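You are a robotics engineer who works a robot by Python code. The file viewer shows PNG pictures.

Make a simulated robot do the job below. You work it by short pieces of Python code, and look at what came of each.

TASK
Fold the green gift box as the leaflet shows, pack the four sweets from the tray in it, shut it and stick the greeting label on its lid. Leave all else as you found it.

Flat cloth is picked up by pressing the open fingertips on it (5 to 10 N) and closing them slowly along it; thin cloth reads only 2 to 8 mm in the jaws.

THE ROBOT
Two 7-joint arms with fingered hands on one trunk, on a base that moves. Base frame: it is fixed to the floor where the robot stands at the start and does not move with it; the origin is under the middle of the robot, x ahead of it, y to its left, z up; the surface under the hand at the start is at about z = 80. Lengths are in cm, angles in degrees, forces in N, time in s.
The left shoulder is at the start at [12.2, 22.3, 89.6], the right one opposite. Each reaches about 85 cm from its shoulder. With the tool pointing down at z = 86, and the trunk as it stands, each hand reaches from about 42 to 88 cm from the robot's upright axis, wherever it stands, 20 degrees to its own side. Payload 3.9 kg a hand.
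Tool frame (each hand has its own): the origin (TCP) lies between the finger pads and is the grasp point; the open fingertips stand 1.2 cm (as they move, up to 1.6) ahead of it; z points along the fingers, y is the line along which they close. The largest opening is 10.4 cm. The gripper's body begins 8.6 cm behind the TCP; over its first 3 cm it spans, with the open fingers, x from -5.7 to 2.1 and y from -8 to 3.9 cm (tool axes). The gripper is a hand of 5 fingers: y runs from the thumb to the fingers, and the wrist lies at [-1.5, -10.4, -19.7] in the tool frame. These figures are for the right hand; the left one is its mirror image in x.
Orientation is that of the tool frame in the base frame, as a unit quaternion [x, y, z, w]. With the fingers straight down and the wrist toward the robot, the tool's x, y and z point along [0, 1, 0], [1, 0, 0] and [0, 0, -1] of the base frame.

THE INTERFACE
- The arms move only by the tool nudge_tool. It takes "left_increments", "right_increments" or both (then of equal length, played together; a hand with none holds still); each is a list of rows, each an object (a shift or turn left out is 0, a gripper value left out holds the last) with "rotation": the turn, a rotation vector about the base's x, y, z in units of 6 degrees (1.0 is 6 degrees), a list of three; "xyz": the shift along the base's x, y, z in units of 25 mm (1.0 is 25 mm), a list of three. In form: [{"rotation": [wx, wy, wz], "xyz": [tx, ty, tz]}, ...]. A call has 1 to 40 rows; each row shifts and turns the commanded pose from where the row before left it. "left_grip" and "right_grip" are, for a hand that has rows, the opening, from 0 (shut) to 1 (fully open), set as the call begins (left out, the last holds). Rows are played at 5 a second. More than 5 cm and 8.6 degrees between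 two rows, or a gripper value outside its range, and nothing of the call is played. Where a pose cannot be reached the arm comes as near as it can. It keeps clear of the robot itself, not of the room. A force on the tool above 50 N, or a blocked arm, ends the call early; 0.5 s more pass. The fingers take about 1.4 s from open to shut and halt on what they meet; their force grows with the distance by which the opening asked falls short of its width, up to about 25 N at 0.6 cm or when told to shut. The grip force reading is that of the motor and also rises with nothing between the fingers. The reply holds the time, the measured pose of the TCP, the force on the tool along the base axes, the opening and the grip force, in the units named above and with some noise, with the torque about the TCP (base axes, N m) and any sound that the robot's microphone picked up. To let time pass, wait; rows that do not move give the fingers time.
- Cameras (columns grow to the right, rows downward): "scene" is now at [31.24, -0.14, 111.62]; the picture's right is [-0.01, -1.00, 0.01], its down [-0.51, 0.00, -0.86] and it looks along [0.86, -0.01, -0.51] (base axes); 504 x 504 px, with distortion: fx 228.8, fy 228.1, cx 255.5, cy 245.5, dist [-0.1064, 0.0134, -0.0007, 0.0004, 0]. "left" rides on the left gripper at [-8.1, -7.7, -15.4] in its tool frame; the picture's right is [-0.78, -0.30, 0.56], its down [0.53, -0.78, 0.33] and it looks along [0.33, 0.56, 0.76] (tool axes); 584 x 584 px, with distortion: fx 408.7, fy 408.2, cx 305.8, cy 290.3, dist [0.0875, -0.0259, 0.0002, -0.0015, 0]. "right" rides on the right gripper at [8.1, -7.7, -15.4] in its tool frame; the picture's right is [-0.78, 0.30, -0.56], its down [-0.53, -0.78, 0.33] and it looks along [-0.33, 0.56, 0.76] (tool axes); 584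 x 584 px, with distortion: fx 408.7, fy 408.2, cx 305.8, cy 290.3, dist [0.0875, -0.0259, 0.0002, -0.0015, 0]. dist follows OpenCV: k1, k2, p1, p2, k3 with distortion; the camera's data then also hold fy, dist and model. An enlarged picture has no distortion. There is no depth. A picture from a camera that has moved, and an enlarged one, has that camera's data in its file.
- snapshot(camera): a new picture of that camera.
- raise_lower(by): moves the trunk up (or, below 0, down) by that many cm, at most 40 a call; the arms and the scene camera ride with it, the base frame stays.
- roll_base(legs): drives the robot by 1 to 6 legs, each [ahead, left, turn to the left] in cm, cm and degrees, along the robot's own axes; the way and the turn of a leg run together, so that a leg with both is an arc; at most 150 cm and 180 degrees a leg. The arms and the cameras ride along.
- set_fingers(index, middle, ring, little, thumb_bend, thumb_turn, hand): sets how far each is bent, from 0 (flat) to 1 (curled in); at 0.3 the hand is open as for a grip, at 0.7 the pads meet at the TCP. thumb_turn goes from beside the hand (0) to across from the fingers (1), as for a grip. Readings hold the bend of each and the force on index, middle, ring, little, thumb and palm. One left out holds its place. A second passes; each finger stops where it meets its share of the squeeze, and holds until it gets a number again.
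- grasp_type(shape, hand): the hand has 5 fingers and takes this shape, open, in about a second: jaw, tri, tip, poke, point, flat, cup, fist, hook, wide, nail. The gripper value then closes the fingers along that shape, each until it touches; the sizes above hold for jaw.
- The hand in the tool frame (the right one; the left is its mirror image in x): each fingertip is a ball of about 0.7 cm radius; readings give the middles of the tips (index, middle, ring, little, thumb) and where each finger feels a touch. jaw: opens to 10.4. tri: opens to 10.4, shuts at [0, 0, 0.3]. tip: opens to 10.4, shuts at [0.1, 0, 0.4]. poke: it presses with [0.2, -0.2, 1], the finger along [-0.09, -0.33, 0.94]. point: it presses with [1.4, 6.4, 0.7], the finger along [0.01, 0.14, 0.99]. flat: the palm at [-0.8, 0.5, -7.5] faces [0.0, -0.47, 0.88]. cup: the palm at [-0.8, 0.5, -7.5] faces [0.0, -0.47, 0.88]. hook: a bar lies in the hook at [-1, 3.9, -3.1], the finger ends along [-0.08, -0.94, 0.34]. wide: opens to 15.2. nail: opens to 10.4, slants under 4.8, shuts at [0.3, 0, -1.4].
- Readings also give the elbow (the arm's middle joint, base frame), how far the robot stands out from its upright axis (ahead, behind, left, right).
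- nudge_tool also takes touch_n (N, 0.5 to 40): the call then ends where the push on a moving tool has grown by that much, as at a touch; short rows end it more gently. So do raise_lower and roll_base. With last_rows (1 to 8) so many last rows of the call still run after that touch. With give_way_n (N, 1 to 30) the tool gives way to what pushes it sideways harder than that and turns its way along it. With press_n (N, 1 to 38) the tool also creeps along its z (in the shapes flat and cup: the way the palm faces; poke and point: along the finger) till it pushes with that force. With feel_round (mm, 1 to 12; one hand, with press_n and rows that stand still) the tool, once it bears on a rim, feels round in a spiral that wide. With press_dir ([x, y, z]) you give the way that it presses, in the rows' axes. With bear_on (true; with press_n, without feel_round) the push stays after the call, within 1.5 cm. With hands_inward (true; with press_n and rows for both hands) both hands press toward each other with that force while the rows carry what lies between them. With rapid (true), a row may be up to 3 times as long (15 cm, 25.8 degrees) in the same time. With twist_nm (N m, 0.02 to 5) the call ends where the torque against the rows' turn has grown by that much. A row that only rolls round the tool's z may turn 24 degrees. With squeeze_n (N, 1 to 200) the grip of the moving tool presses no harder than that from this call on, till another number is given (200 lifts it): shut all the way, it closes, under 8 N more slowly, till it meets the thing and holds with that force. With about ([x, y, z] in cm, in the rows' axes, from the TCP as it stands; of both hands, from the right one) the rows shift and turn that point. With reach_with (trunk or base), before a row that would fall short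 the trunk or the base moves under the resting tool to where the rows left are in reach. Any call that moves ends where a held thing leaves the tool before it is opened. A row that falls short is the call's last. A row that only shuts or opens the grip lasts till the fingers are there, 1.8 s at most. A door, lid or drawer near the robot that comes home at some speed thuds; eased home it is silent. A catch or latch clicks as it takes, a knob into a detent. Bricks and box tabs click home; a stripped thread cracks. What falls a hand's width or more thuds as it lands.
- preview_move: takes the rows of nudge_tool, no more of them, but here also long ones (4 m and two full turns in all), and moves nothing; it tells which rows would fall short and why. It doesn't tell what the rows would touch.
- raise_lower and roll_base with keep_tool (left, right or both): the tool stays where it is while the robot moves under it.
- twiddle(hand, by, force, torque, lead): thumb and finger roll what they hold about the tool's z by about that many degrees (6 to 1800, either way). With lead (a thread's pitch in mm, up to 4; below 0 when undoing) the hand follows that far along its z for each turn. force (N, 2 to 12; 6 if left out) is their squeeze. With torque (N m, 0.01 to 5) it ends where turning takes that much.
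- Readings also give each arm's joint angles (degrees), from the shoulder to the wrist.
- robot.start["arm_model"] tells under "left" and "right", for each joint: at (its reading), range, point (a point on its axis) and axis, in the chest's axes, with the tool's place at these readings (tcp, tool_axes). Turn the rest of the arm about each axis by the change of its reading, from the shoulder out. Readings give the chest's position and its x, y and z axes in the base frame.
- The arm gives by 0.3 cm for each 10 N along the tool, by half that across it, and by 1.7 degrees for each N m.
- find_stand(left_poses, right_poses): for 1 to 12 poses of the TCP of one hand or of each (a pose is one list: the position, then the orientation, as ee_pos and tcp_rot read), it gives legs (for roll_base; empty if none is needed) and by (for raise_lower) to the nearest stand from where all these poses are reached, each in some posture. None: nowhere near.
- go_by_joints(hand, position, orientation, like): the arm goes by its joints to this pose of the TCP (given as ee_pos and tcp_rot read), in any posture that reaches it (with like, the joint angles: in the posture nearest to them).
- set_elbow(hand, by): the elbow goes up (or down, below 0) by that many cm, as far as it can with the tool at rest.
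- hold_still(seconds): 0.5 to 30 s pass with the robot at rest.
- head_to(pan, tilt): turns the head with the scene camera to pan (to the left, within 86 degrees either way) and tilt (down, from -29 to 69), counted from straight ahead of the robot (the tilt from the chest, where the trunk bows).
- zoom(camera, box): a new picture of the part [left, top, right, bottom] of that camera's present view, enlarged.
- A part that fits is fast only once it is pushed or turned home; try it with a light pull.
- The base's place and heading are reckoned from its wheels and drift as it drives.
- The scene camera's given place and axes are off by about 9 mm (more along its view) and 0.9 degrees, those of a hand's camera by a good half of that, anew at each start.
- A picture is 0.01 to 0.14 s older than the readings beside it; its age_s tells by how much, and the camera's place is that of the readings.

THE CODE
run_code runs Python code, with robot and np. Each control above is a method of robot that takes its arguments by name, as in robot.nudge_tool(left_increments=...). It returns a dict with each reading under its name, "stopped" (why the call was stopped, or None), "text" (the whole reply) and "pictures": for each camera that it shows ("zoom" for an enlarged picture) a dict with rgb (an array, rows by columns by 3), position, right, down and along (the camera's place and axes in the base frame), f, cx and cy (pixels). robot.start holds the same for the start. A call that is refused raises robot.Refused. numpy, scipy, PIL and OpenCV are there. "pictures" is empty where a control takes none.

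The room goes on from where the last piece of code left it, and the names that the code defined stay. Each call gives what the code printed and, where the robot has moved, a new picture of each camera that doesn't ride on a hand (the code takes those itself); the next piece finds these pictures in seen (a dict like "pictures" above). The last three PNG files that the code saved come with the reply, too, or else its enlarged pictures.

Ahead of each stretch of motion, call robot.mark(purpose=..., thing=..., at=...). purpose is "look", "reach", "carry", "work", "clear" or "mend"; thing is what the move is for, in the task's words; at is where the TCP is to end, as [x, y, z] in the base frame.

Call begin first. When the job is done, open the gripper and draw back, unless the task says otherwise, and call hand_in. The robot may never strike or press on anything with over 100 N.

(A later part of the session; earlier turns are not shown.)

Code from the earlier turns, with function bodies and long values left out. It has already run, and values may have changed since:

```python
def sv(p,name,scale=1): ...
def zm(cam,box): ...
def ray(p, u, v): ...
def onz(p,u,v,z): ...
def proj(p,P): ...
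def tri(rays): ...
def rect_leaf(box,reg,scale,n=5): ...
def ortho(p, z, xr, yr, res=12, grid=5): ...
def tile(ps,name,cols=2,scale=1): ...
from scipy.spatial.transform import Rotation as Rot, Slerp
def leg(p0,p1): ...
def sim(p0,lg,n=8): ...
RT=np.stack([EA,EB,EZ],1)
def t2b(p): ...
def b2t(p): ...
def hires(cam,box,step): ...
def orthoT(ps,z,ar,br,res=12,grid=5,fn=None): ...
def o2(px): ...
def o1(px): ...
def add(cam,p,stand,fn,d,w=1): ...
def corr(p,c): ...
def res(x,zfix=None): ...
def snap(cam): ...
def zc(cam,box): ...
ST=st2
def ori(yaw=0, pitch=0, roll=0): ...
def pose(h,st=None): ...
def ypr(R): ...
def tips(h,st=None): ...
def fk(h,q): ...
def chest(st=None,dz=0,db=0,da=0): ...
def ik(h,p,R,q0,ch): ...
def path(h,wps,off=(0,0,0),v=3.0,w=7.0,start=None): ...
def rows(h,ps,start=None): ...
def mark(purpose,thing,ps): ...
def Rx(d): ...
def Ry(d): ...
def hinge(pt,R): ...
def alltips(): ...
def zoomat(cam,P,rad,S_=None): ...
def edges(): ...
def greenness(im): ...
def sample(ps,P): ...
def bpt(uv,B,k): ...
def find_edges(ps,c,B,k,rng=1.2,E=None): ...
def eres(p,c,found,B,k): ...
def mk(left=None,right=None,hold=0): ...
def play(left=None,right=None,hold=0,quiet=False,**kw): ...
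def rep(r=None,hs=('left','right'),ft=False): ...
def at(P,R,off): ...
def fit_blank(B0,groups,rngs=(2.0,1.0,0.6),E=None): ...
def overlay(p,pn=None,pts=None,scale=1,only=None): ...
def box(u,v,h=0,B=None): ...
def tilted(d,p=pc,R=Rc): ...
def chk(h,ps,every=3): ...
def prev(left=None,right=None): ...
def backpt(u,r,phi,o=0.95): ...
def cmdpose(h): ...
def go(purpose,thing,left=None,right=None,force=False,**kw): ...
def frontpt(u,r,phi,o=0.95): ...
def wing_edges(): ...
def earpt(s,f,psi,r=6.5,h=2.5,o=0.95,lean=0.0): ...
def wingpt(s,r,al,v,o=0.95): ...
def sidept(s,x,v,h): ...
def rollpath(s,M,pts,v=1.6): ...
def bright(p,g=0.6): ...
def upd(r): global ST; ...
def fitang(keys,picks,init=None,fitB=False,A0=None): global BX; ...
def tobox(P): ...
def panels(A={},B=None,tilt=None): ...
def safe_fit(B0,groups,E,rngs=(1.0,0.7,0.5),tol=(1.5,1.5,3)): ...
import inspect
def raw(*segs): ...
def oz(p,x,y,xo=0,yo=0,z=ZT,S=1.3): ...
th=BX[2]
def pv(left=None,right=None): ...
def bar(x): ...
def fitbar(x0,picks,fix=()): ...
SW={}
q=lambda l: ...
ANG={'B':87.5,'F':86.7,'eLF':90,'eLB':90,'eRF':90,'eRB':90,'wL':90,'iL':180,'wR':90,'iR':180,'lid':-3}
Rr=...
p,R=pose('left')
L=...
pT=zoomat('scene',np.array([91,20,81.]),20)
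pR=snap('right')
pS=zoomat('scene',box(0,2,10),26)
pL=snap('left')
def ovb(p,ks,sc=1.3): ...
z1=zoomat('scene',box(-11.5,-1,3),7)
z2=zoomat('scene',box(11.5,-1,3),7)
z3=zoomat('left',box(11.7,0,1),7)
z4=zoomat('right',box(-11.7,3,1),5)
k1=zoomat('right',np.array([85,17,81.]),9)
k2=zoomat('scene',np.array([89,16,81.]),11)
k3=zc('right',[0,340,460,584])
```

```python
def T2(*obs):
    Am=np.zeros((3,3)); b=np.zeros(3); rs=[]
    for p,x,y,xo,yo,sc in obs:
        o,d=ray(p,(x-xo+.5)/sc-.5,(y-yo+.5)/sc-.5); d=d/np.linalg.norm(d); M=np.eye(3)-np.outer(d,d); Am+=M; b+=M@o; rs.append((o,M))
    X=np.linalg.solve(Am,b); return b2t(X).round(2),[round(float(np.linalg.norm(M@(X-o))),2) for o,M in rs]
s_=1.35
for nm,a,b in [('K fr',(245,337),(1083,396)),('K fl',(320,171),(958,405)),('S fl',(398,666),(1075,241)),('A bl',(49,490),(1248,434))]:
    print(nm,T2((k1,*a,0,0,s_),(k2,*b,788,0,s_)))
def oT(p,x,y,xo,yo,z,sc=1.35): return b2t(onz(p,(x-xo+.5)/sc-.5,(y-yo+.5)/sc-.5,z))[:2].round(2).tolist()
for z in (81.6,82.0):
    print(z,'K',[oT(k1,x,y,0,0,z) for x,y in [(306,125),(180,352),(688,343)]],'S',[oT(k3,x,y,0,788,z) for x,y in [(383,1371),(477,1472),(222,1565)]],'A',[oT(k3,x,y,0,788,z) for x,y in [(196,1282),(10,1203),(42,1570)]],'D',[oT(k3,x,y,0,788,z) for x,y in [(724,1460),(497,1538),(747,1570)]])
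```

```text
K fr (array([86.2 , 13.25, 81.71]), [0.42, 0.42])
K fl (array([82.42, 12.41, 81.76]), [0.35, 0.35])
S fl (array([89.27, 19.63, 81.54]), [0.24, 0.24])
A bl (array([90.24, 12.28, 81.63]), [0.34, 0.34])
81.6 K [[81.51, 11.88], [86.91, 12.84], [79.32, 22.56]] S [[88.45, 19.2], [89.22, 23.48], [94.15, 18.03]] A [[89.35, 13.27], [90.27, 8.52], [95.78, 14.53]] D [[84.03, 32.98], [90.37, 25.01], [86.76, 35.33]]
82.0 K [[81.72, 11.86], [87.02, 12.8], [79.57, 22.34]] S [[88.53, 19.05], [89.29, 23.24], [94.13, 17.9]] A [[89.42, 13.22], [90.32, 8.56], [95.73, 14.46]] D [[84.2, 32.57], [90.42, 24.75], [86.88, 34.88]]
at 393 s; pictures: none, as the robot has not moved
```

```python
SW['K'][:]=[83.3,17.4,100.8,10.85,5.65,1.3]; SW['S'][:3]=[94.45,20.15,-10.8]; SW['A'][:3]=[95.05,11.4,11]; SW['D'][:3]=[89.45,30.55,-51]
def gp(k,fw=0.3,z=81.6):
    x=SW[k]; R=ori(x[2]); return np.array([x[0],x[1],z])+R[:,0]*fw,R
Rb=ori(88+th)
ps=path('right',[(*gp('K',0.7),2.0)]); chk('right',ps,2); pv(None,ps)
ps2=ps+path('right',[((80,15,91),ori(98),3),(box(8,0.3,11.5),Rb,4),(box(-4.2,0.5,10.5),Rb,4),(box(-4.2,0.5,1.2),Rb,3)],start=ps[-1]); chk('right',ps2,3); pv(None,ps2)
for k in 'ASD':
    for q0 in ([-58,139,53,96,143,-40,-64],[85,60,-95,70,100,-70,0]):
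        p_,R_=gp(k); q,e,pts=ik('right',p_,R_,np.array(q0,float),chest()); print(k,q.round(),round(e,2),pts[3].round())
```

```text
0 [ -66.  137.   50.   43.  154.  -91. -109.] 0.01 elb [ 89. -10. 111.] wr [ 94.  20. 106.]
   2 [ -66.  140.   39.   44.  164.  -87. -115.] 0.05 elb [ 88.  -9. 111.] wr [ 93.  20. 103.]
   3 [ -66.  139.   38.   47.  164.  -84. -115.] 0.53 elb [ 88.  -9. 110.] wr [ 93.  20. 102.]
['every row is in reach']
   0 [ -66.  137.   50.   43.  154.  -91. -109.] 0.01 elb [ 89. -10. 111.] wr [ 94.  20. 106.]
   3 [ -66.  139.   38.   47.  164.  -84. -115.] 0.53 elb [ 88.  -9. 110.] wr [ 93.  20. 102.]
   6 [ -60.  134.   50.   56.  153.  -86. -101.] 0.0 elb [ 90. -11. 113.] wr [ 91.  18. 108.]
   9 [-55. 132.  55.  74. 148. -74. -83.] 0.0 elb [ 91. -13. 115.] wr [ 83.  16. 111.]
   12 [-54. 137.  59.  89. 143. -59. -62.] 0.0 elb [ 89. -11. 116.] wr [ 71.  13. 111.]
   15 [-58. 147.  66.  92. 134. -50. -43.] 0.0 elb [ 84.  -8. 116.] wr [ 61.  11. 111.]
   18 [-66. 147.  77.  99. 118. -42. -28.] 5.15 elb [ 84.  -6. 112.] wr [ 57.   8. 110.]
   21 [-66. 147.  66. 102. 119. -31. -31.] 6.22 elb [ 84.  -6. 112.] wr [ 58.   8. 104.]
   22 [-66. 147.  63. 103. 119. -27. -33.] 6.83 elb [ 84.  -6. 112.] wr [ 59.   7. 102.]
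['right hand would fall short: row 17, 18, 19, 21, 22, 23 (row 17: joint 1, 2 at its end (1 is at the shoulder); short by 0.4 cm and 0.0 degrees; another posture of the arm reaches the last pose; with reach_with the robot looks for a place from which the rows are in reach)']
A [-37. 100.  31.  91. 101. -39.  -6.] 0.0 [100. -28. 109.]
A [ 90.  84. -87.  91.  92. -47.  -5.] 0.0 [100. -29. 104.]
S [-41. 137.   3.  80. 130. -14.  15.] 0.01 [ 90. -14. 119.]
S [ 91.  69. -88.  80.  72. -52.  28.] 0.0 [ 98. -20. 104.]
D [-66. 147.  41.  53.  88. -53.  78.] 0.73 [ 84.  -6. 111.]
D [ 98.  38. -98.  49.  60. -69.  71.] 0.0 [ 86.  -7. 105.]
at 393 s; pictures: scene
```

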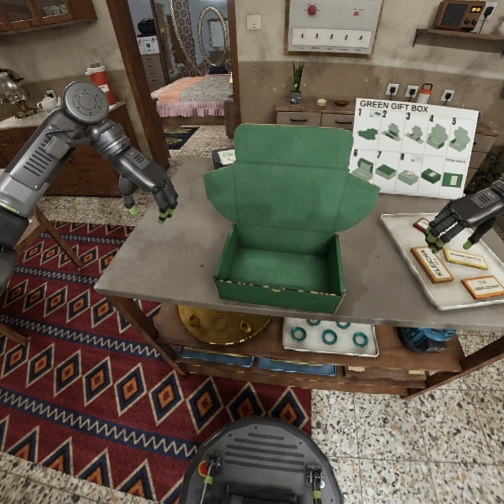

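```python
pA,RA=gp('A')
ps=path('right',[(pA+[0,-1.5,9],RA,2.0)],w=8); chk('right',ps,2); pv(None,ps)
q1,e,_=ik('right',*ps[-1],np.array([-37,100,31,91,101,-39,-6.]),chest()); print(q1.round())
q2,e,_=ik('right',pA+[0,0,6],RA,np.array([90,84,-87,91,92,-47,-5.]),chest()); print(q2.round(),e)
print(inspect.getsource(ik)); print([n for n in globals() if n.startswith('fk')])
```

```text
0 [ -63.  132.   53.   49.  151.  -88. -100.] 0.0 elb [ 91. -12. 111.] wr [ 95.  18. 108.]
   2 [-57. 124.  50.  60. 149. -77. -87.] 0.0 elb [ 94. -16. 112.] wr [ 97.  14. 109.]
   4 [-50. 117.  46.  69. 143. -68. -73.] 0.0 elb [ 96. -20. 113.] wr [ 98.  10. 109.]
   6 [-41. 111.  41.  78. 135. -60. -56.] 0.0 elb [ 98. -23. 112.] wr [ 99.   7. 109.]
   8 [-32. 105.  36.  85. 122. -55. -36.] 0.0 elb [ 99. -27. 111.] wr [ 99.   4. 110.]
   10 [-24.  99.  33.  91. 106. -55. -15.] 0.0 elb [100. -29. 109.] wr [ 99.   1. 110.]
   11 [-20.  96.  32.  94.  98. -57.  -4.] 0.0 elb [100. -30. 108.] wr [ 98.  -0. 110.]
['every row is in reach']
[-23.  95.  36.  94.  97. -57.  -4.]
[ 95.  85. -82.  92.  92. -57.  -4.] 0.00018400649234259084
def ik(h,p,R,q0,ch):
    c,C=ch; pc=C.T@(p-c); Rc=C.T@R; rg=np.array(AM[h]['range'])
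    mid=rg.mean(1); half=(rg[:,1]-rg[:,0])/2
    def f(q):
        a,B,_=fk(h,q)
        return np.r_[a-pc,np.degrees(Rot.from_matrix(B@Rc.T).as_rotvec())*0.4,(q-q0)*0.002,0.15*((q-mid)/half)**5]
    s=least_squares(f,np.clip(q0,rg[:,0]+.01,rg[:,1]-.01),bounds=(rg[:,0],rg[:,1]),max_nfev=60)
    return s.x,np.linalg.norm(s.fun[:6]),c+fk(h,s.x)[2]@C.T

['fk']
at 393 s; pictures: scene
```

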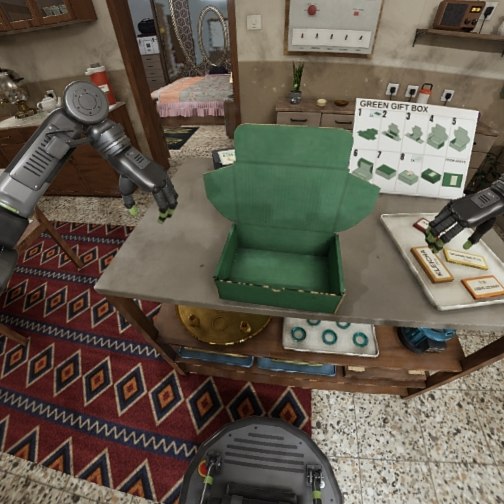

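```python
mark('reach','sweets: apricot sheet',ps)
upd(robot.set_fingers(hand='left',index=0.0,middle=0.95,ring=0.95,little=0.95,thumb_bend=0.8,thumb_turn=0.6))
r=go('reach','sweets: apricot sheet',right=ps)
q0=np.array(ST['right_joint angles']); c,C=chest()
q2,e,_=ik('right',pA+[0,0,6],RA,np.array([90,84,-87,91,92,-47,-5.]),chest()); print(q0,q2.round())
for t_ in np.linspace(0,1,7):
    a,B,_=fk('right',q0+(q2-q0)*t_); print((c+C@a).round(1),ypr(C@B).round())
```

```text
t 397.7 stopped: None
  right p [94.8   9.81 90.52] ypr [11.1  0.2  0.2] F [ 0.5 -0.5 -0.1] w 7.18 ff [0.1, 0.0, 0.1, 0.0, 0.1, 0.1] q [-26.  95.  39.  95.  97. -57.  -4.]
[-26.2  94.6  38.8  94.6  96.7 -56.9  -3.7] [ 95.  84. -82.  92.  92. -58.  -4.]
[94.8  9.7 90. ] [11.  0.  0.]
[96.5  8.9 89.5] [9. 0. 1.]
[97.3  8.5 88.6] [7. 0. 1.]
[97.1  8.7 87.7] [7. 0. 2.]
[96.3  9.4 87.1] [8. 0. 3.]
[95.4 10.3 87. ] [10.  0.  2.]
[94.8 11.3 87.6] [11.  0.  0.]
at 398 s; pictures: scene
```

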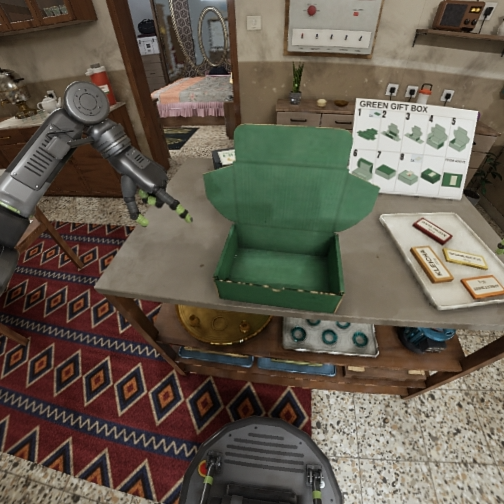

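```python
def quat(R): return Rot.from_matrix(RT@R).as_quat().tolist()
robot.mark(purpose='reach',thing='sweets: apricot sheet',at=list(t2b(pA+[0,0,6])))
r=upd(robot.go_by_joints(hand='right',position=list(t2b(pA+[0,0,6])),orientation=quat(RA),like=[float(v) for v in q2])); rep(r,['right'])
pR=snap('right'); pT=zoomat('scene',np.array([91,20,81.]),20)
tile([overlay(pR,{k:bar(SW[k])[:4]+[0,0,0.2] for k in 'KSAD'},tips('right'),1.3),overlay(pT,{k:bar(SW[k])[:4]+[0,0,0.2] for k in 'KSAD'},None,1.5)],'a.png')
```

```text
t 402.3 stopped: None
  right p [94.65 11.14 87.36] ypr [10.9 -0.   0.1] F [-0.2 -1.2 -2.5] w 7.18 ff [0.1, 0.0, 0.0, 0.1, 0.1, 0.0] q [-31.  97.  38.  93.  98. -51.  -4.]
at 402 s; pictures: scene, a.png
```

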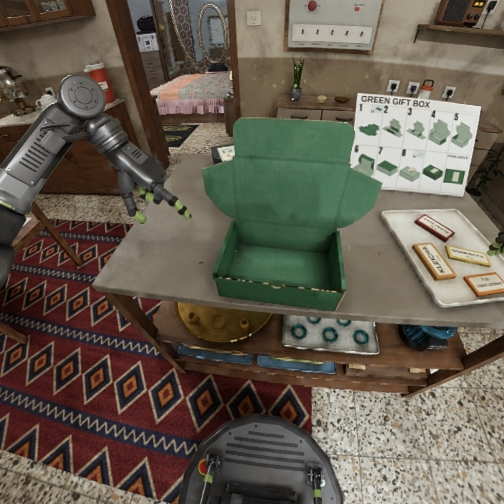

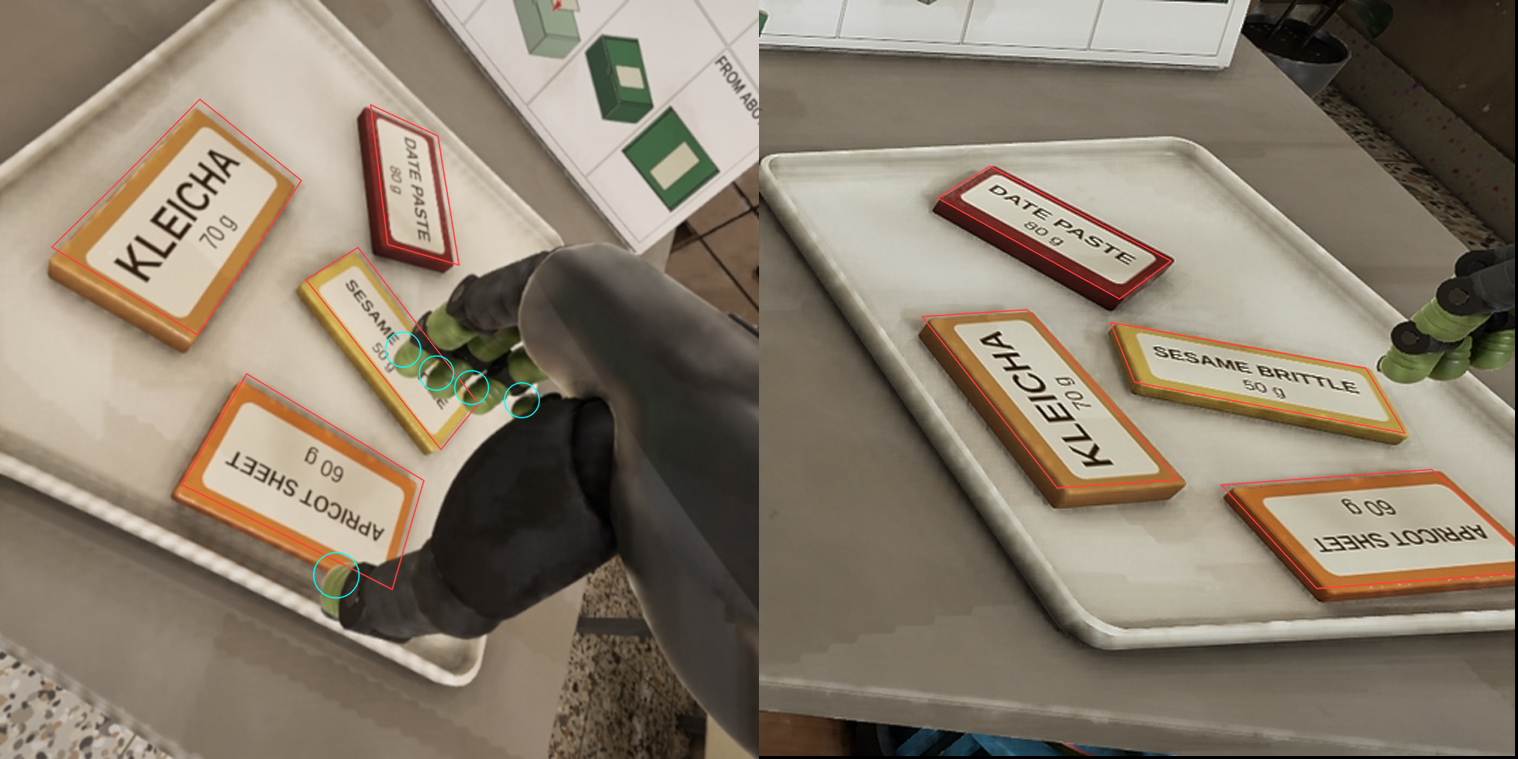

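```python
print(r['text'])
print(robot.start['arm_model']['right'])
```

```text
t: 402.3
left_ee_pos: [54.66, -19.33, 93.95]
left_tcp_rot: [0.789, 0.603, -0.079, -0.088]
left_force: [-0.7, 0.3, -3.0]
left_moment: [-0.05, 0.02, 0.0]
left_gripper_width: 7.37
left_finger_force: 0.1
left_shape: fingers
left_bend: [0.0, 0.95, 0.95, 0.95, 0.86, 0.67]
left_finger forces: [0.0, 0.0, 0.1, 0.1, 0.1, 0.0]
left_fingertips: [[-1.14, 9.59, -2.34], [0.99, -1.15, -4.9], [2.41, -1.53, -5.53], [3.47, -1.37, -5.93], [-4.13, 1.29, -1.55]]
left_joint angles: [89.8, 45.6, -54.4, 74.9, 98.0, -105.9, -58.1]
left_elbow: [34.62, -36.94, 101.62]
right_ee_pos: [130.31, -42.24, 87.36]
right_tcp_rot: [0.036, 0.999, 0.0, -0.001]
right_force: [-0.5, -1.1, -2.5]
right_moment: [0.03, 0.07, -0.01]
right_gripper_width: 7.18
right_finger_force: 0.0
right_shape: jaw
right_bend: [0.42, 0.42, 0.42, 0.44, 0.43, 0.99]
right_finger forces: [0.1, 0.0, 0.0, 0.1, 0.1, 0.0]
right_fingertips: [[0.59, 4.37, 0.47], [-1.13, 4.31, 0.39], [-2.69, 4.44, 0.0], [-4.26, 4.31, -1.34], [0.04, -4.43, 0.38]]
right_joint angles: [-30.7, 97.0, 37.6, 93.1, 97.7, -50.8, -4.1]
right_elbow: [125.66, -80.6, 107.49]
trunk travel left (down, up): [-17.8, 21.4]
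robot x, y, heading: [70.02, -76.74, 75.4]
stands out: [58.8, 43.6, 52.1, 60.5]
chest position: [70.29, -77.0, 105.73]
chest axes: [[0.2488, 0.9568, -0.1505], [-0.9678, 0.2518, 0.0009], [0.0387, 0.1455, 0.9886]]
head pan, tilt: [6.0, 38.0]
{'at': [161.94, 36.84, -68.82, 101.83, 105.94, -115.01, 70.33], 'range': [[-66.0, 170.0], [-23.0, 147.0], [-147.0, 147.0], [2.0, 144.0], [-164.0, 164.0], [-115.0, 115.0], [-172.0, 172.0]], 'point': [[3.92, -15.37, -0.54], [3.92, -22.32, -0.54], [6.33, -28.21, 6.95], [11.62, -40.47, 25.7], [9.91, -33.08, 32.03], [5.4, -15.54, 41.77], [10.2, -15.54, 39.08]], 'axis': [[0.0001, -1.0, -0.0001], [0.9517, 0.0001, -0.3069], [0.2456, -0.5997, 0.7616], [-0.9539, -0.2893, 0.0799], [-0.2191, 0.8532, 0.4734], [0.4592, -0.3379, 0.8216], [0.8728, -0.0007, -0.4881]], 'slides': [False, False, False, False, False, False, False], 'tcp': [22.92, -14.05, 27.93], 'tool_axes': [[0.0013, 1.0, 0.0009], [0.9151, -0.0015, 0.4033], [0.4033, 0.0003, -0.9151]]}
at 402 s; pictures: none, as the robot has not moved
```

```python
k1=zoomat('right',np.array([94,10,81.]),7.5); sv(k1,'a.png',1.6)
```

```text
at 402 s; pictures: a.png
```

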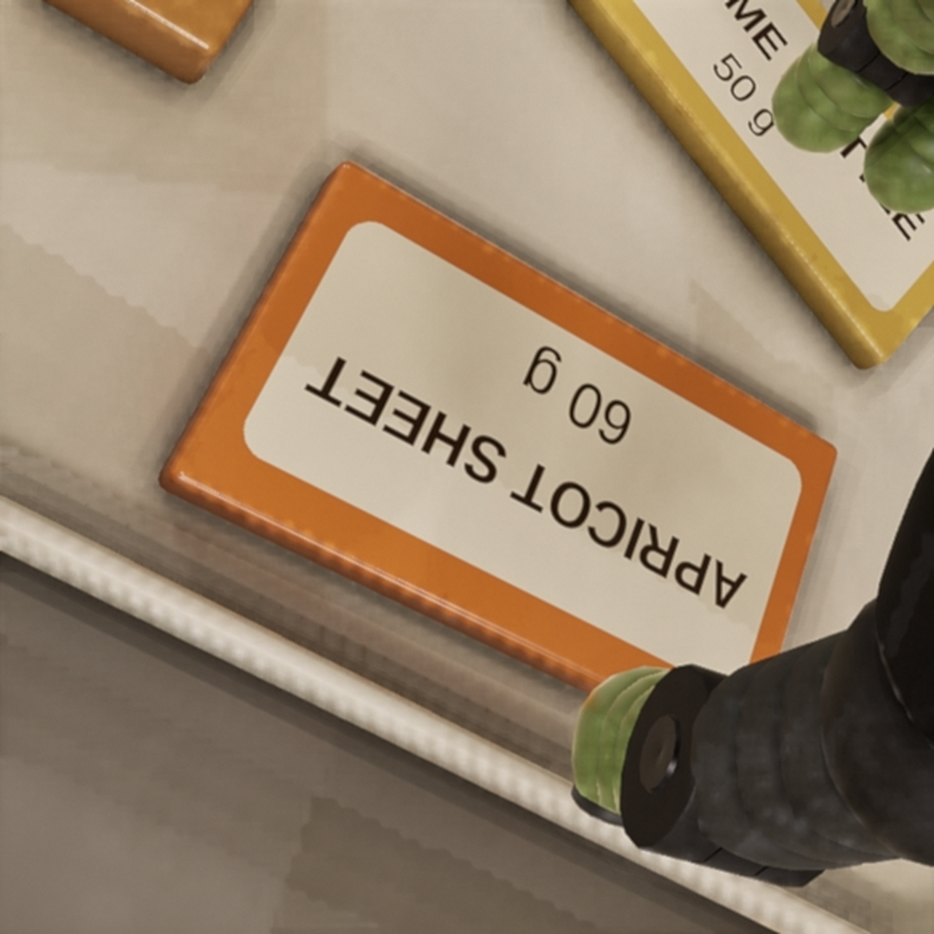

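```python
f=lambda pts,z:[oT(k1,x,y,0,0,z,1.6) for x,y in pts]
print('A',f([(345,160),(838,450),(165,478),(590,682),(770,660)],81.45))
print('rim in',f([(0,494),(300,640),(560,775)],81.8),'rim out',f([(0,552),(300,700),(600,850)],81.7))
print('floor edge',f([(20,450),(330,600),(560,705)],80.45))
tp=tips('right'); print(tp.round(2).tolist())
print('thumb seen',oT(k1,640,738,0,0,tp[4][2],1.6),'index seen',oT(k1,826,100,0,0,tp[0][2],1.6))
```

```text
A [[89.59, 12.47], [99.14, 14.41], [90.63, 7.24], [97.3, 8.6], [99.78, 10.65]]
rim in [[89.21, 5.83], [93.31, 6.56], [97.47, 7.21]] rim out [[89.68, 5.33], [93.8, 6.0], [98.6, 6.76]]
floor edge [[89.03, 6.67], [93.6, 7.55], [97.45, 8.38]]
[[93.25, 15.32, 86.89], [94.95, 15.58, 86.97], [96.46, 16.01, 87.35], [98.03, 16.17, 88.69], [95.45, 6.78, 86.98]]
thumb seen [95.95, 6.64] index seen [93.83, 15.29]
at 402 s; pictures: none, as the robot has not moved
```

```python
for z in (80.8,81.2,81.6,82.0):
    a=np.array([oT(k1,x,y,0,0,z,1.6) for x,y in [(0,523),(300,670),(580,812)]]); b=np.array([oT(pT,x,y,759,0,z,1.5) for x,y in [(1200,642),(1350,634),(1500,624)]])
    print(z,np.polyval(np.polyfit(a[:,0],a[:,1],1),92).round(2),np.polyval(np.polyfit(b[:,0],b[:,1],1),92).round(2))
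for z in (81.2,81.6):
    print('A front edge',z,oT(k1,185,472,0,0,z,1.6),oT(pT,1327,588,759,0,z,1.5))
```

```text
80.8 6.18 6.1
81.2 6.11 5.92
81.6 6.04 5.73
82.0 5.96 5.55
A front edge 81.2 [90.8, 7.52] [91.0, 7.83]
A front edge 81.6 [90.77, 7.41] [90.56, 7.54]
at 402 s; pictures: none, as the robot has not moved
```

```python
SW['A'][:]=[94.65,10.9,11.5,9.8,5.35,1.1]
pA,RA=gp('A'); fA=RA[:,1]
def at_(s,z): return np.r_[(pA+fA*s)[:2],z]
ps=path('right',[(at_(0.1,83.2),RA,1.6),(at_(0.1,82.35),RA,0.5),(at_(0.85,82.3),RA,0.4),(at_(1.4,81.65),RA,0.3),(at_(1.4,81.2),RA,0.2)])
r=go('reach','sweets: apricot sheet',right=ps,right_grip=0.58,touch_n=3); print(tips('right').round(2).tolist(), r.get('right_touch'))
k1=zoomat('right',np.array([94,11,81.]),7.5); k2=zoomat('scene',np.array([92,12,81.]),9); tile([k1,k2],'a.png',scale=1.3)
```

```text
t 405.2 stopped: stopped in row 6 (right hand): the force on the tool changed by as much as was asked; the commanded pose now lies on the row's line, as far along as the tool got
  right p [94.19 11.02 82.77] ypr [11.6  0.  -0.2] F [-0.3 -0.2  0.1] w 6.0 ff [0.1, 0.0, 0.0, 0.0, 0.4, 0.0] q [-36.  98.  32.  94.  98. -41.  -4.]
[[92.88, 14.47, 82.43], [94.55, 14.89, 82.4], [96.09, 15.3, 82.84], [97.53, 15.6, 83.85], [94.96, 7.24, 82.49]] [None, None, None, None, [0.42, -4.28, 1.08]]
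at 405 s; pictures: scene, a.png
```

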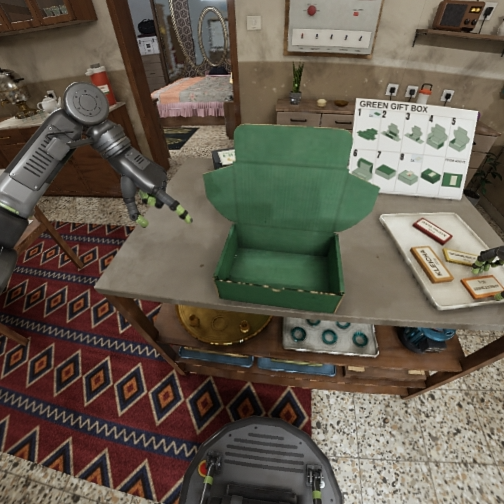

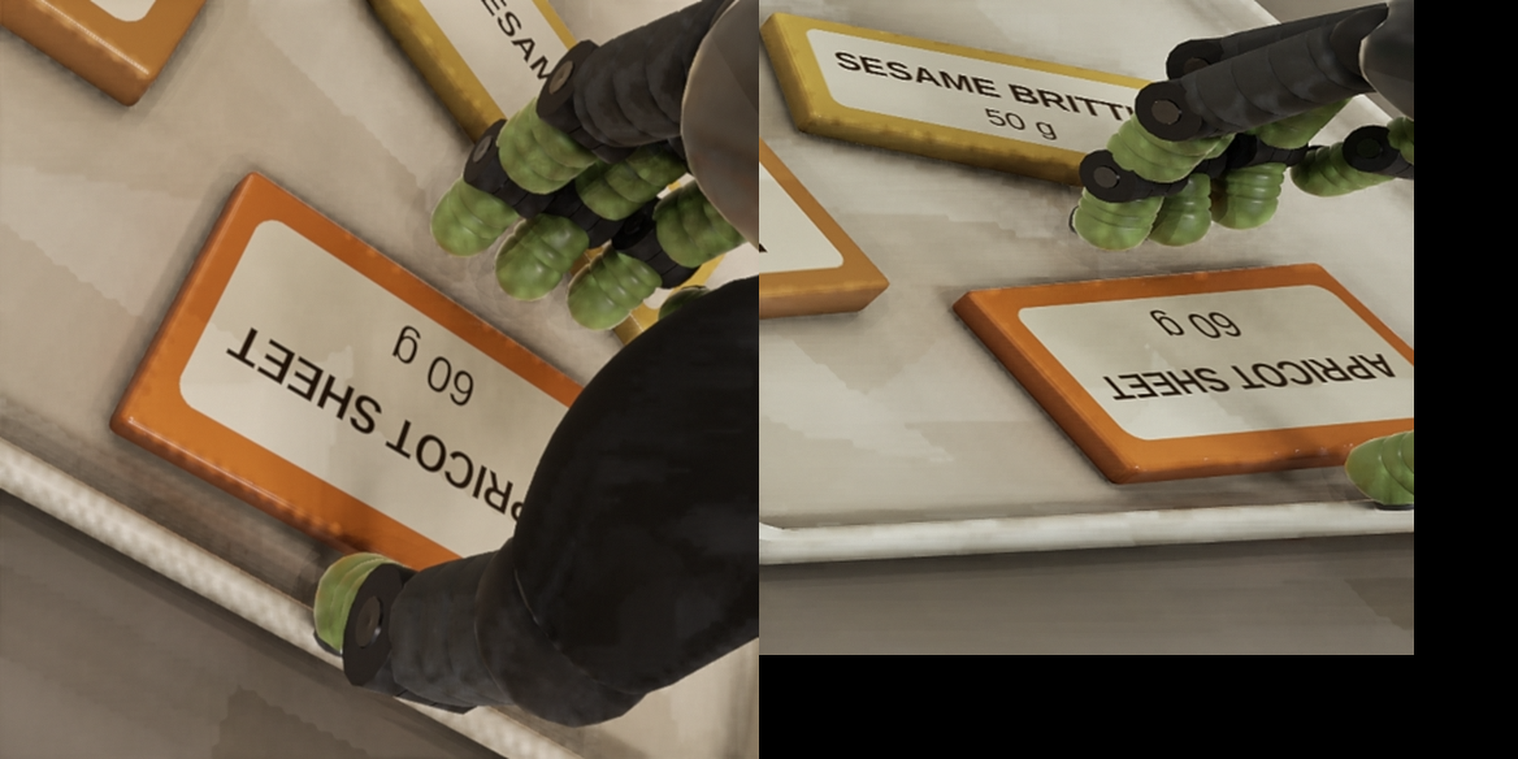

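```python
ps=path('right',[(at_(0.75,82.38),RA,0.33),(at_(2.3,82.25),RA,0.4)])
r=go('work','sweets: apricot sheet',right=ps,touch_n=5); print(tips('right').round(2).tolist(), r.get('right_touch'))
k1=zoomat('right',np.array([94,12,81.]),7.5); k2=zoomat('scene',np.array([93,12,81.]),9); tile([k1,k2],'a.png',scale=1.3)
```

```text
t 406.5 stopped: stopped in row 4 (right hand): the force on the tool changed by as much as was asked; the commanded pose now lies on the row's line, as far along as the tool got
  right p [94.08 11.27 82.81] ypr [11.6 -0.1 -0.3] F [ 0.4 -1.6  2.4] w 6.38 ff [0.0, 0.1, 0.1, 0.1, 2.5, 0.0] q [-36. 100.  32.  93.  99. -40.  -5.]
[[92.77, 14.72, 82.46], [94.44, 15.14, 82.44], [95.98, 15.55, 82.88], [97.38, 16.01, 83.97], [94.85, 7.59, 82.36]] [None, None, None, None, [0.37, -4.36, 1.16]]
at 407 s; pictures: scene, a.png
```

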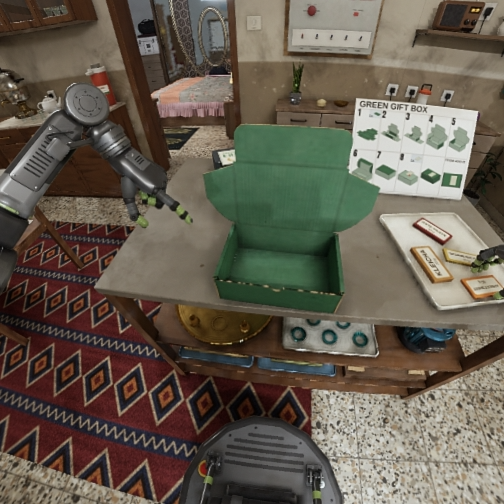

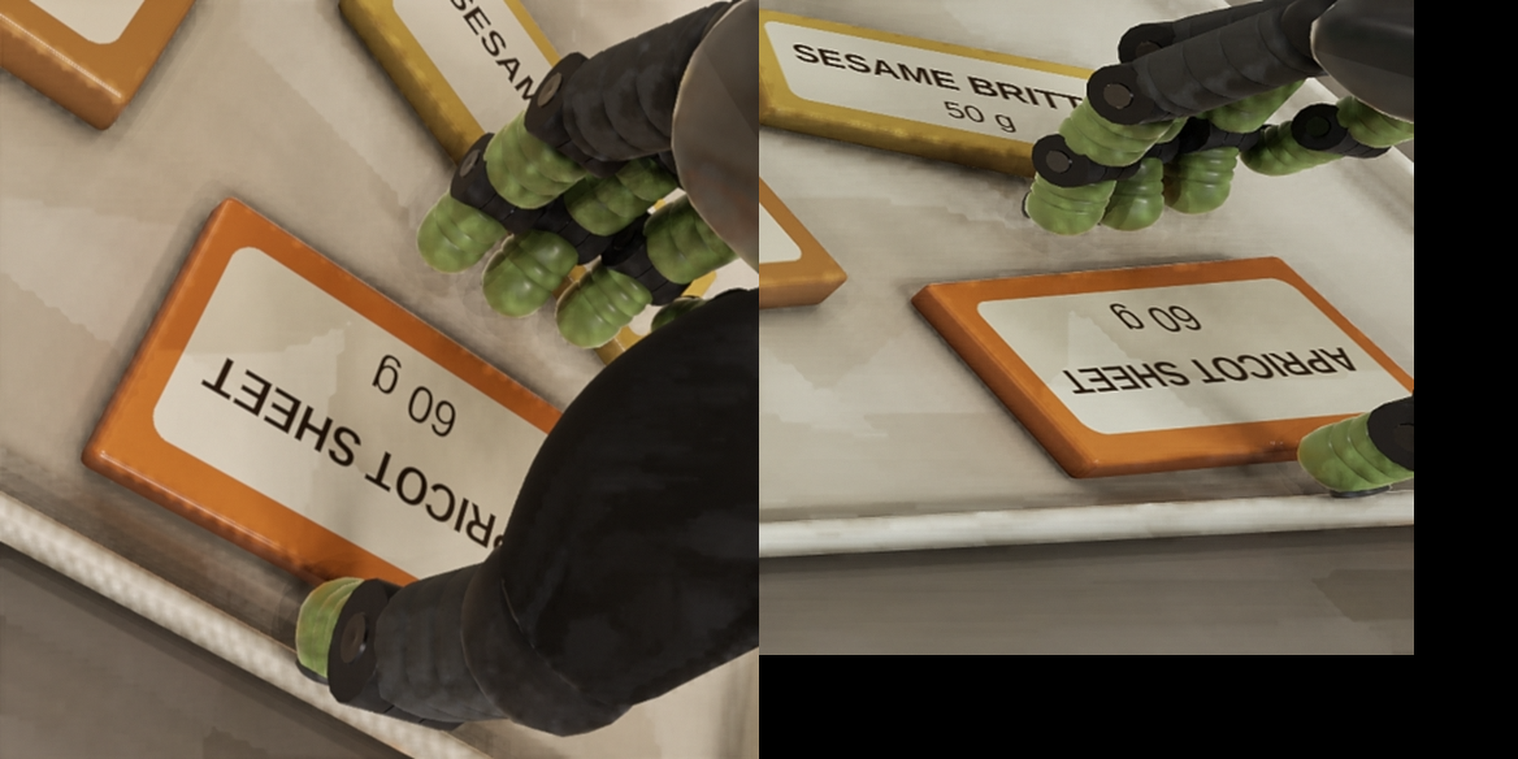

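```python
ps=path('right',[(at_(0.6,82.9),RA,0.5),(at_(1.0,82.85),RA,0.4),(at_(1.0,82.2),RA,0.2)])
r=go('work','sweets: apricot sheet',right=ps,touch_n=2.5); print(tips('right').round(2).tolist(), r.get('right_touch'))
p,_=pose('right')
r=upd(robot.nudge_tool(right_increments=raw((fA*1.6,5)),press_n=2,press_dir=[0,0,-1])); rep(r,['right']); print(tips('right').round(2).tolist(), r.get('right_touch'))
k1=zoomat('right',np.array([94,12,81.]),7.5); k2=zoomat('scene',np.array([93,12,81.]),9); tile([k1,k2],'a.png',scale=1.3)
```

```text
t 408.4 stopped: None
  right p [94.02 11.8  82.22] ypr [11.6  0.2  0.1] F [-0.2 -0.7  1.2] w 6.19 ff [0.1, 0.1, 0.0, 0.1, 1.0, 0.1] q [-38. 101.  32.  92. 101. -38.  -6.]
[[92.71, 15.25, 81.9], [94.38, 15.67, 81.86], [95.92, 16.07, 82.29], [97.33, 16.53, 83.37], [94.8, 8.03, 81.94]] [None, None, None, None, [0.0, -3.51, 0.86]]
t 409.9 stopped: None
  right p [93.77 13.26 82.14] ypr [11.4  0.1  0.2] F [ 0.8 -2.1  2.5] w 6.02 ff [0.0, 0.0, 0.0, 0.0, 2.0, 0.0] q [-41. 105.  33.  89. 105. -36.  -7.]
[[92.47, 16.71, 81.81], [94.14, 17.13, 81.77], [95.68, 17.54, 82.2], [97.09, 17.99, 83.27], [94.55, 9.49, 81.87]] [None, None, None, None, [0.02, -3.4, 0.85]]
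at 410 s; pictures: scene, a.png
```

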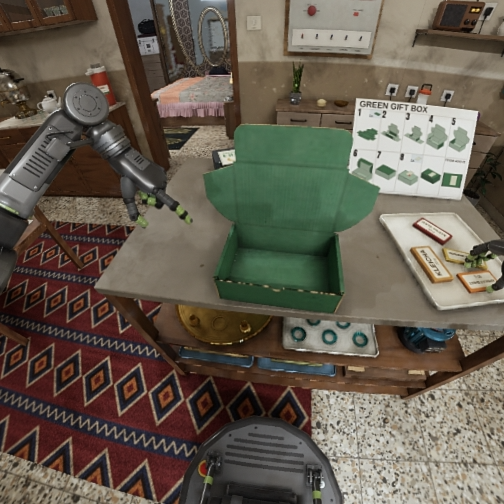

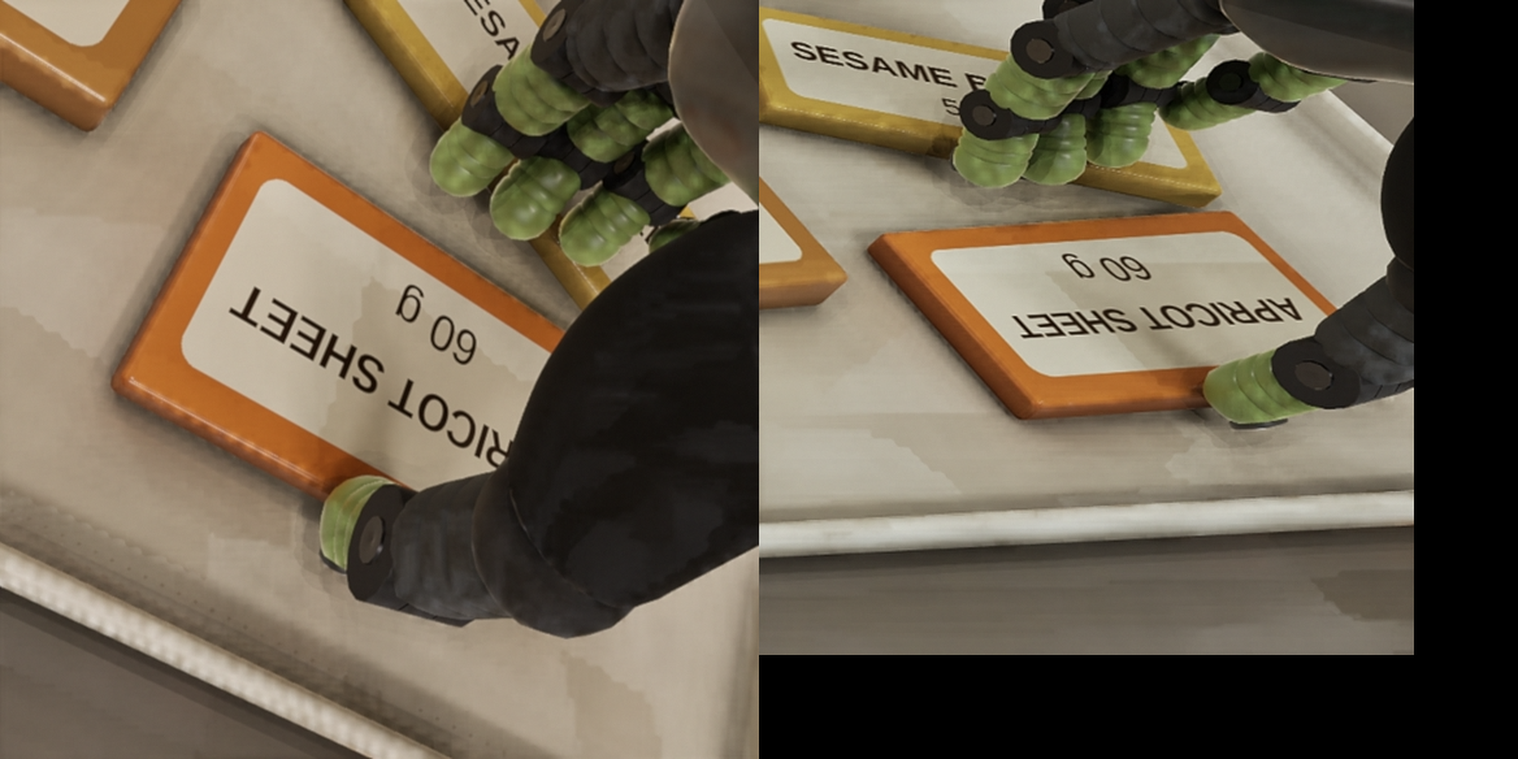

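```python
ps=path('right',[(at_(1.95,82.2),RA,0.5),(at_(1.9,81.2),RA,0.25)])
r=go('reach','sweets: apricot sheet',right=ps,touch_n=2.5); print(tips('right').round(2).tolist(), r.get('right_touch'))
p,_=pose('right')
r=go('reach','sweets: apricot sheet',right=[(p+[0,0,0.06],RA)],right_grip=0,squeeze_n=12,hold=3); print(tips('right').round(2).tolist(), r.get('right_touch'))
k1=zoomat('right',np.array([94,12,81.]),7.5); k2=zoomat('scene',np.array([93,12,81.]),9); tile([k1,k2],'a.png',scale=1.3)
```

```text
t 412.1 stopped: stopped in row 7 (right hand): the force on the tool changed by as much as was asked; the commanded pose now lies on the row's line, as far along as the tool got
  right p [94.03 12.88 81.67] ypr [11.6 -0.1 -0.3] F [-0.   0.9  0.2] w 6.04 ff [0.1, 0.0, 0.3, 0.1, 0.1, 0.0] q [-41. 104.  32.  90. 103. -36.  -6.]
[[92.73, 16.32, 81.32], [94.4, 16.75, 81.3], [95.95, 17.08, 81.71], [97.33, 17.62, 82.83], [94.81, 9.11, 81.42]] [None, None, [-3.15, 4.26, 0.22], None, None]
t 414.1 stopped: None
  right p [94.08 13.   81.8 ] ypr [11.4  0.1  0. ] F [-0.4 -0.2  0.9] w 4.87 ff [6.4, 3.9, 2.1, 0.1, 10.9, 0.0] q [-41. 104.  32.  89. 104. -36.  -7.]
[[92.85, 16.0, 81.44], [94.61, 16.44, 81.4], [96.17, 16.44, 81.88], [97.69, 16.64, 83.12], [94.74, 9.8, 81.47]] [[0.64, 2.76, 0.43], [-1.15, 2.67, 0.52], [-2.71, 2.56, 0.52], None, [0.01, -2.83, 0.42]]
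at 414 s; pictures: scene, a.png
```

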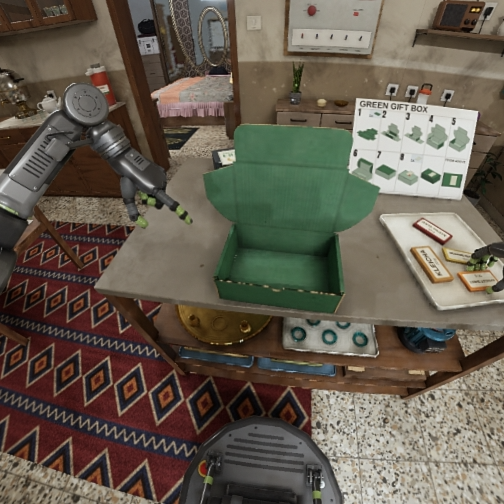

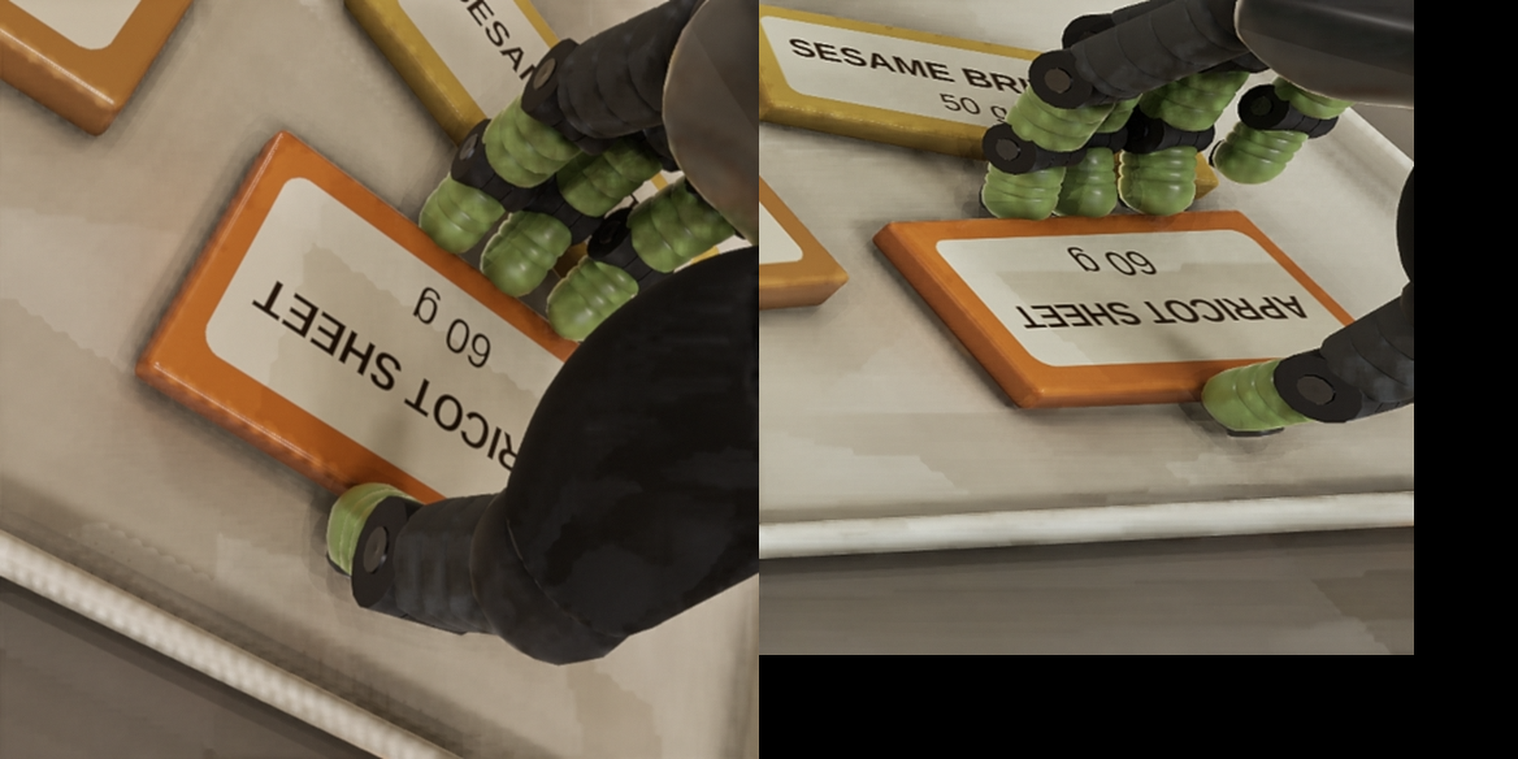

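```python
p,_=pose('right')
ps=path('right',[(p+[0,-0.1,2],RA,0.7),((90,3,92),ori(25),2.6)]); chk('right',ps,2)
r=go('carry','sweets: apricot sheet',right=ps); print(r.get('right_touch'), b2t(np.array(r['right_elbow'])))
k1=snap('right'); k2=zoomat('scene',np.array([90,3,92.]),9); tile([k1,k2],'a.png',scale=1.3)
```

```text
0 [-36. 105.  28.  89. 106. -36.  -7.] 0.0 elb [ 99. -26. 111.] wr [ 98.   3. 102.]
   2 [-32. 106.  25.  90. 107. -38.  -7.] 0.0 elb [ 99. -26. 111.] wr [ 98.   3. 104.]
   4 [-21.  96.  26.  97. 100. -49.  -8.] 0.0 elb [100. -30. 108.] wr [ 97.  -0. 106.]
   6 [-16.  87.  33. 103.  95. -63.  -9.] 0.0 elb [101. -33. 104.] wr [ 96.  -3. 109.]
   8 [-13.  81.  41. 108.  95. -74. -11.] 0.0 elb [101. -34. 101.] wr [ 96.  -6. 112.]
t 417.2 stopped: None
  right p [89.85  3.22 91.9 ] ypr [25.1 -0.2  0.1] F [ 0.1 -0.4  0.3] w 4.88 ff [6.6, 3.7, 0.4, 0.1, 10.0, 0.0] q [-18.  82.  44. 108.  96. -72. -11.]
[[0.64, 2.77, 0.41], [-1.11, 2.69, 0.52], [-2.83, 2.7, 0.72], None, [-0.01, -2.78, 0.52]] [100.4  -31.89 102.38]
at 417 s; pictures: scene, a.png
```

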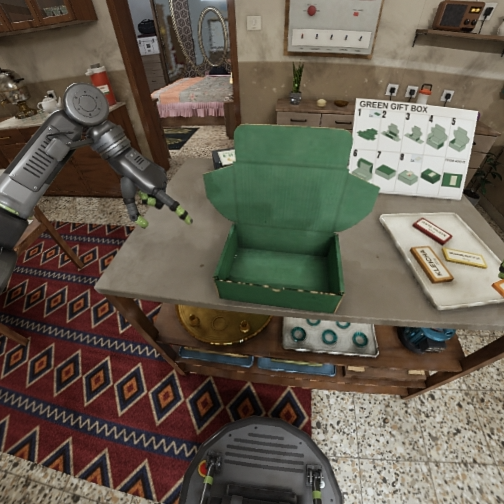

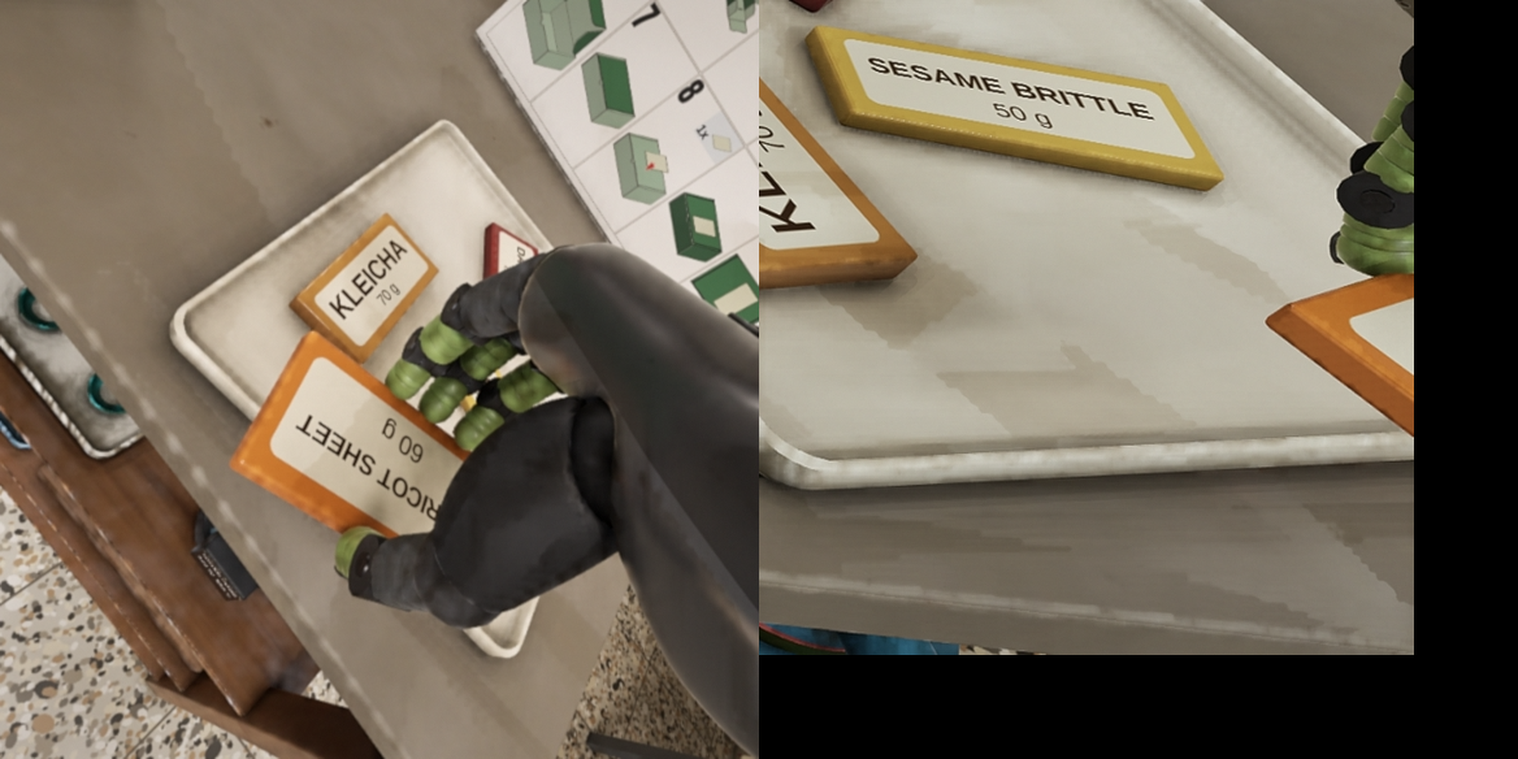

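```python
def tobox_path(u,v=0.6,hend=3.0,start=None):
    return path('right',[((72,6.5,92.6),ori(62),3.6),(box(u+7,v-0.4,11.8),ori(88+th),3.6),(box(u+0.8,v,10.5),Rb,3.2),(box(u,v,7),Rb,2.6),(box(u,v,hend),Rb,2.0)],w=8,start=start)
Rb=ori(90+th)
ps=tobox_path(-4.1); chk('right',ps,2); pv(None,ps)
```

```text
0 [-18.  87.  41. 109. 101. -69. -14.] 0.0 elb [101. -33. 104.] wr [ 94.  -4. 112.]
   2 [-23.  98.  39. 110. 111. -60. -21.] 0.0 elb [100. -30. 109.] wr [ 89.  -2. 112.]
   4 [-31. 109.  42. 109. 122. -54. -31.] 0.0 elb [ 99. -25. 113.] wr [ 84.   1. 112.]
   6 [-38. 119.  47. 108. 129. -50. -36.] 0.0 elb [ 96. -21. 116.] wr [ 79.   4. 112.]
   8 [-45. 129.  54. 105. 132. -47. -37.] 0.0 elb [ 92. -16. 117.] wr [ 72.   7. 112.]
   10 [-52. 139.  61. 100. 133. -47. -38.] 0.0 elb [ 88. -11. 117.] wr [ 66.   9. 112.]
   12 [-66. 147.  79.  92. 123. -55. -34.] 0.42 elb [ 84.  -7. 113.] wr [ 59.  11. 112.]
   14 [-66. 147.  77.  98. 121. -43. -32.] 4.86 elb [ 84.  -7. 112.] wr [ 58.   9. 110.]
   16 [-66. 147.  71. 100. 121. -37. -33.] 5.82 elb [ 84.  -6. 112.] wr [ 58.   8. 107.]
   18 [-66. 147.  65. 102. 121. -30. -36.] 6.63 elb [ 84.  -6. 112.] wr [ 59.   8. 103.]
['every row is in reach']
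at 417 s; pictures: scene
```

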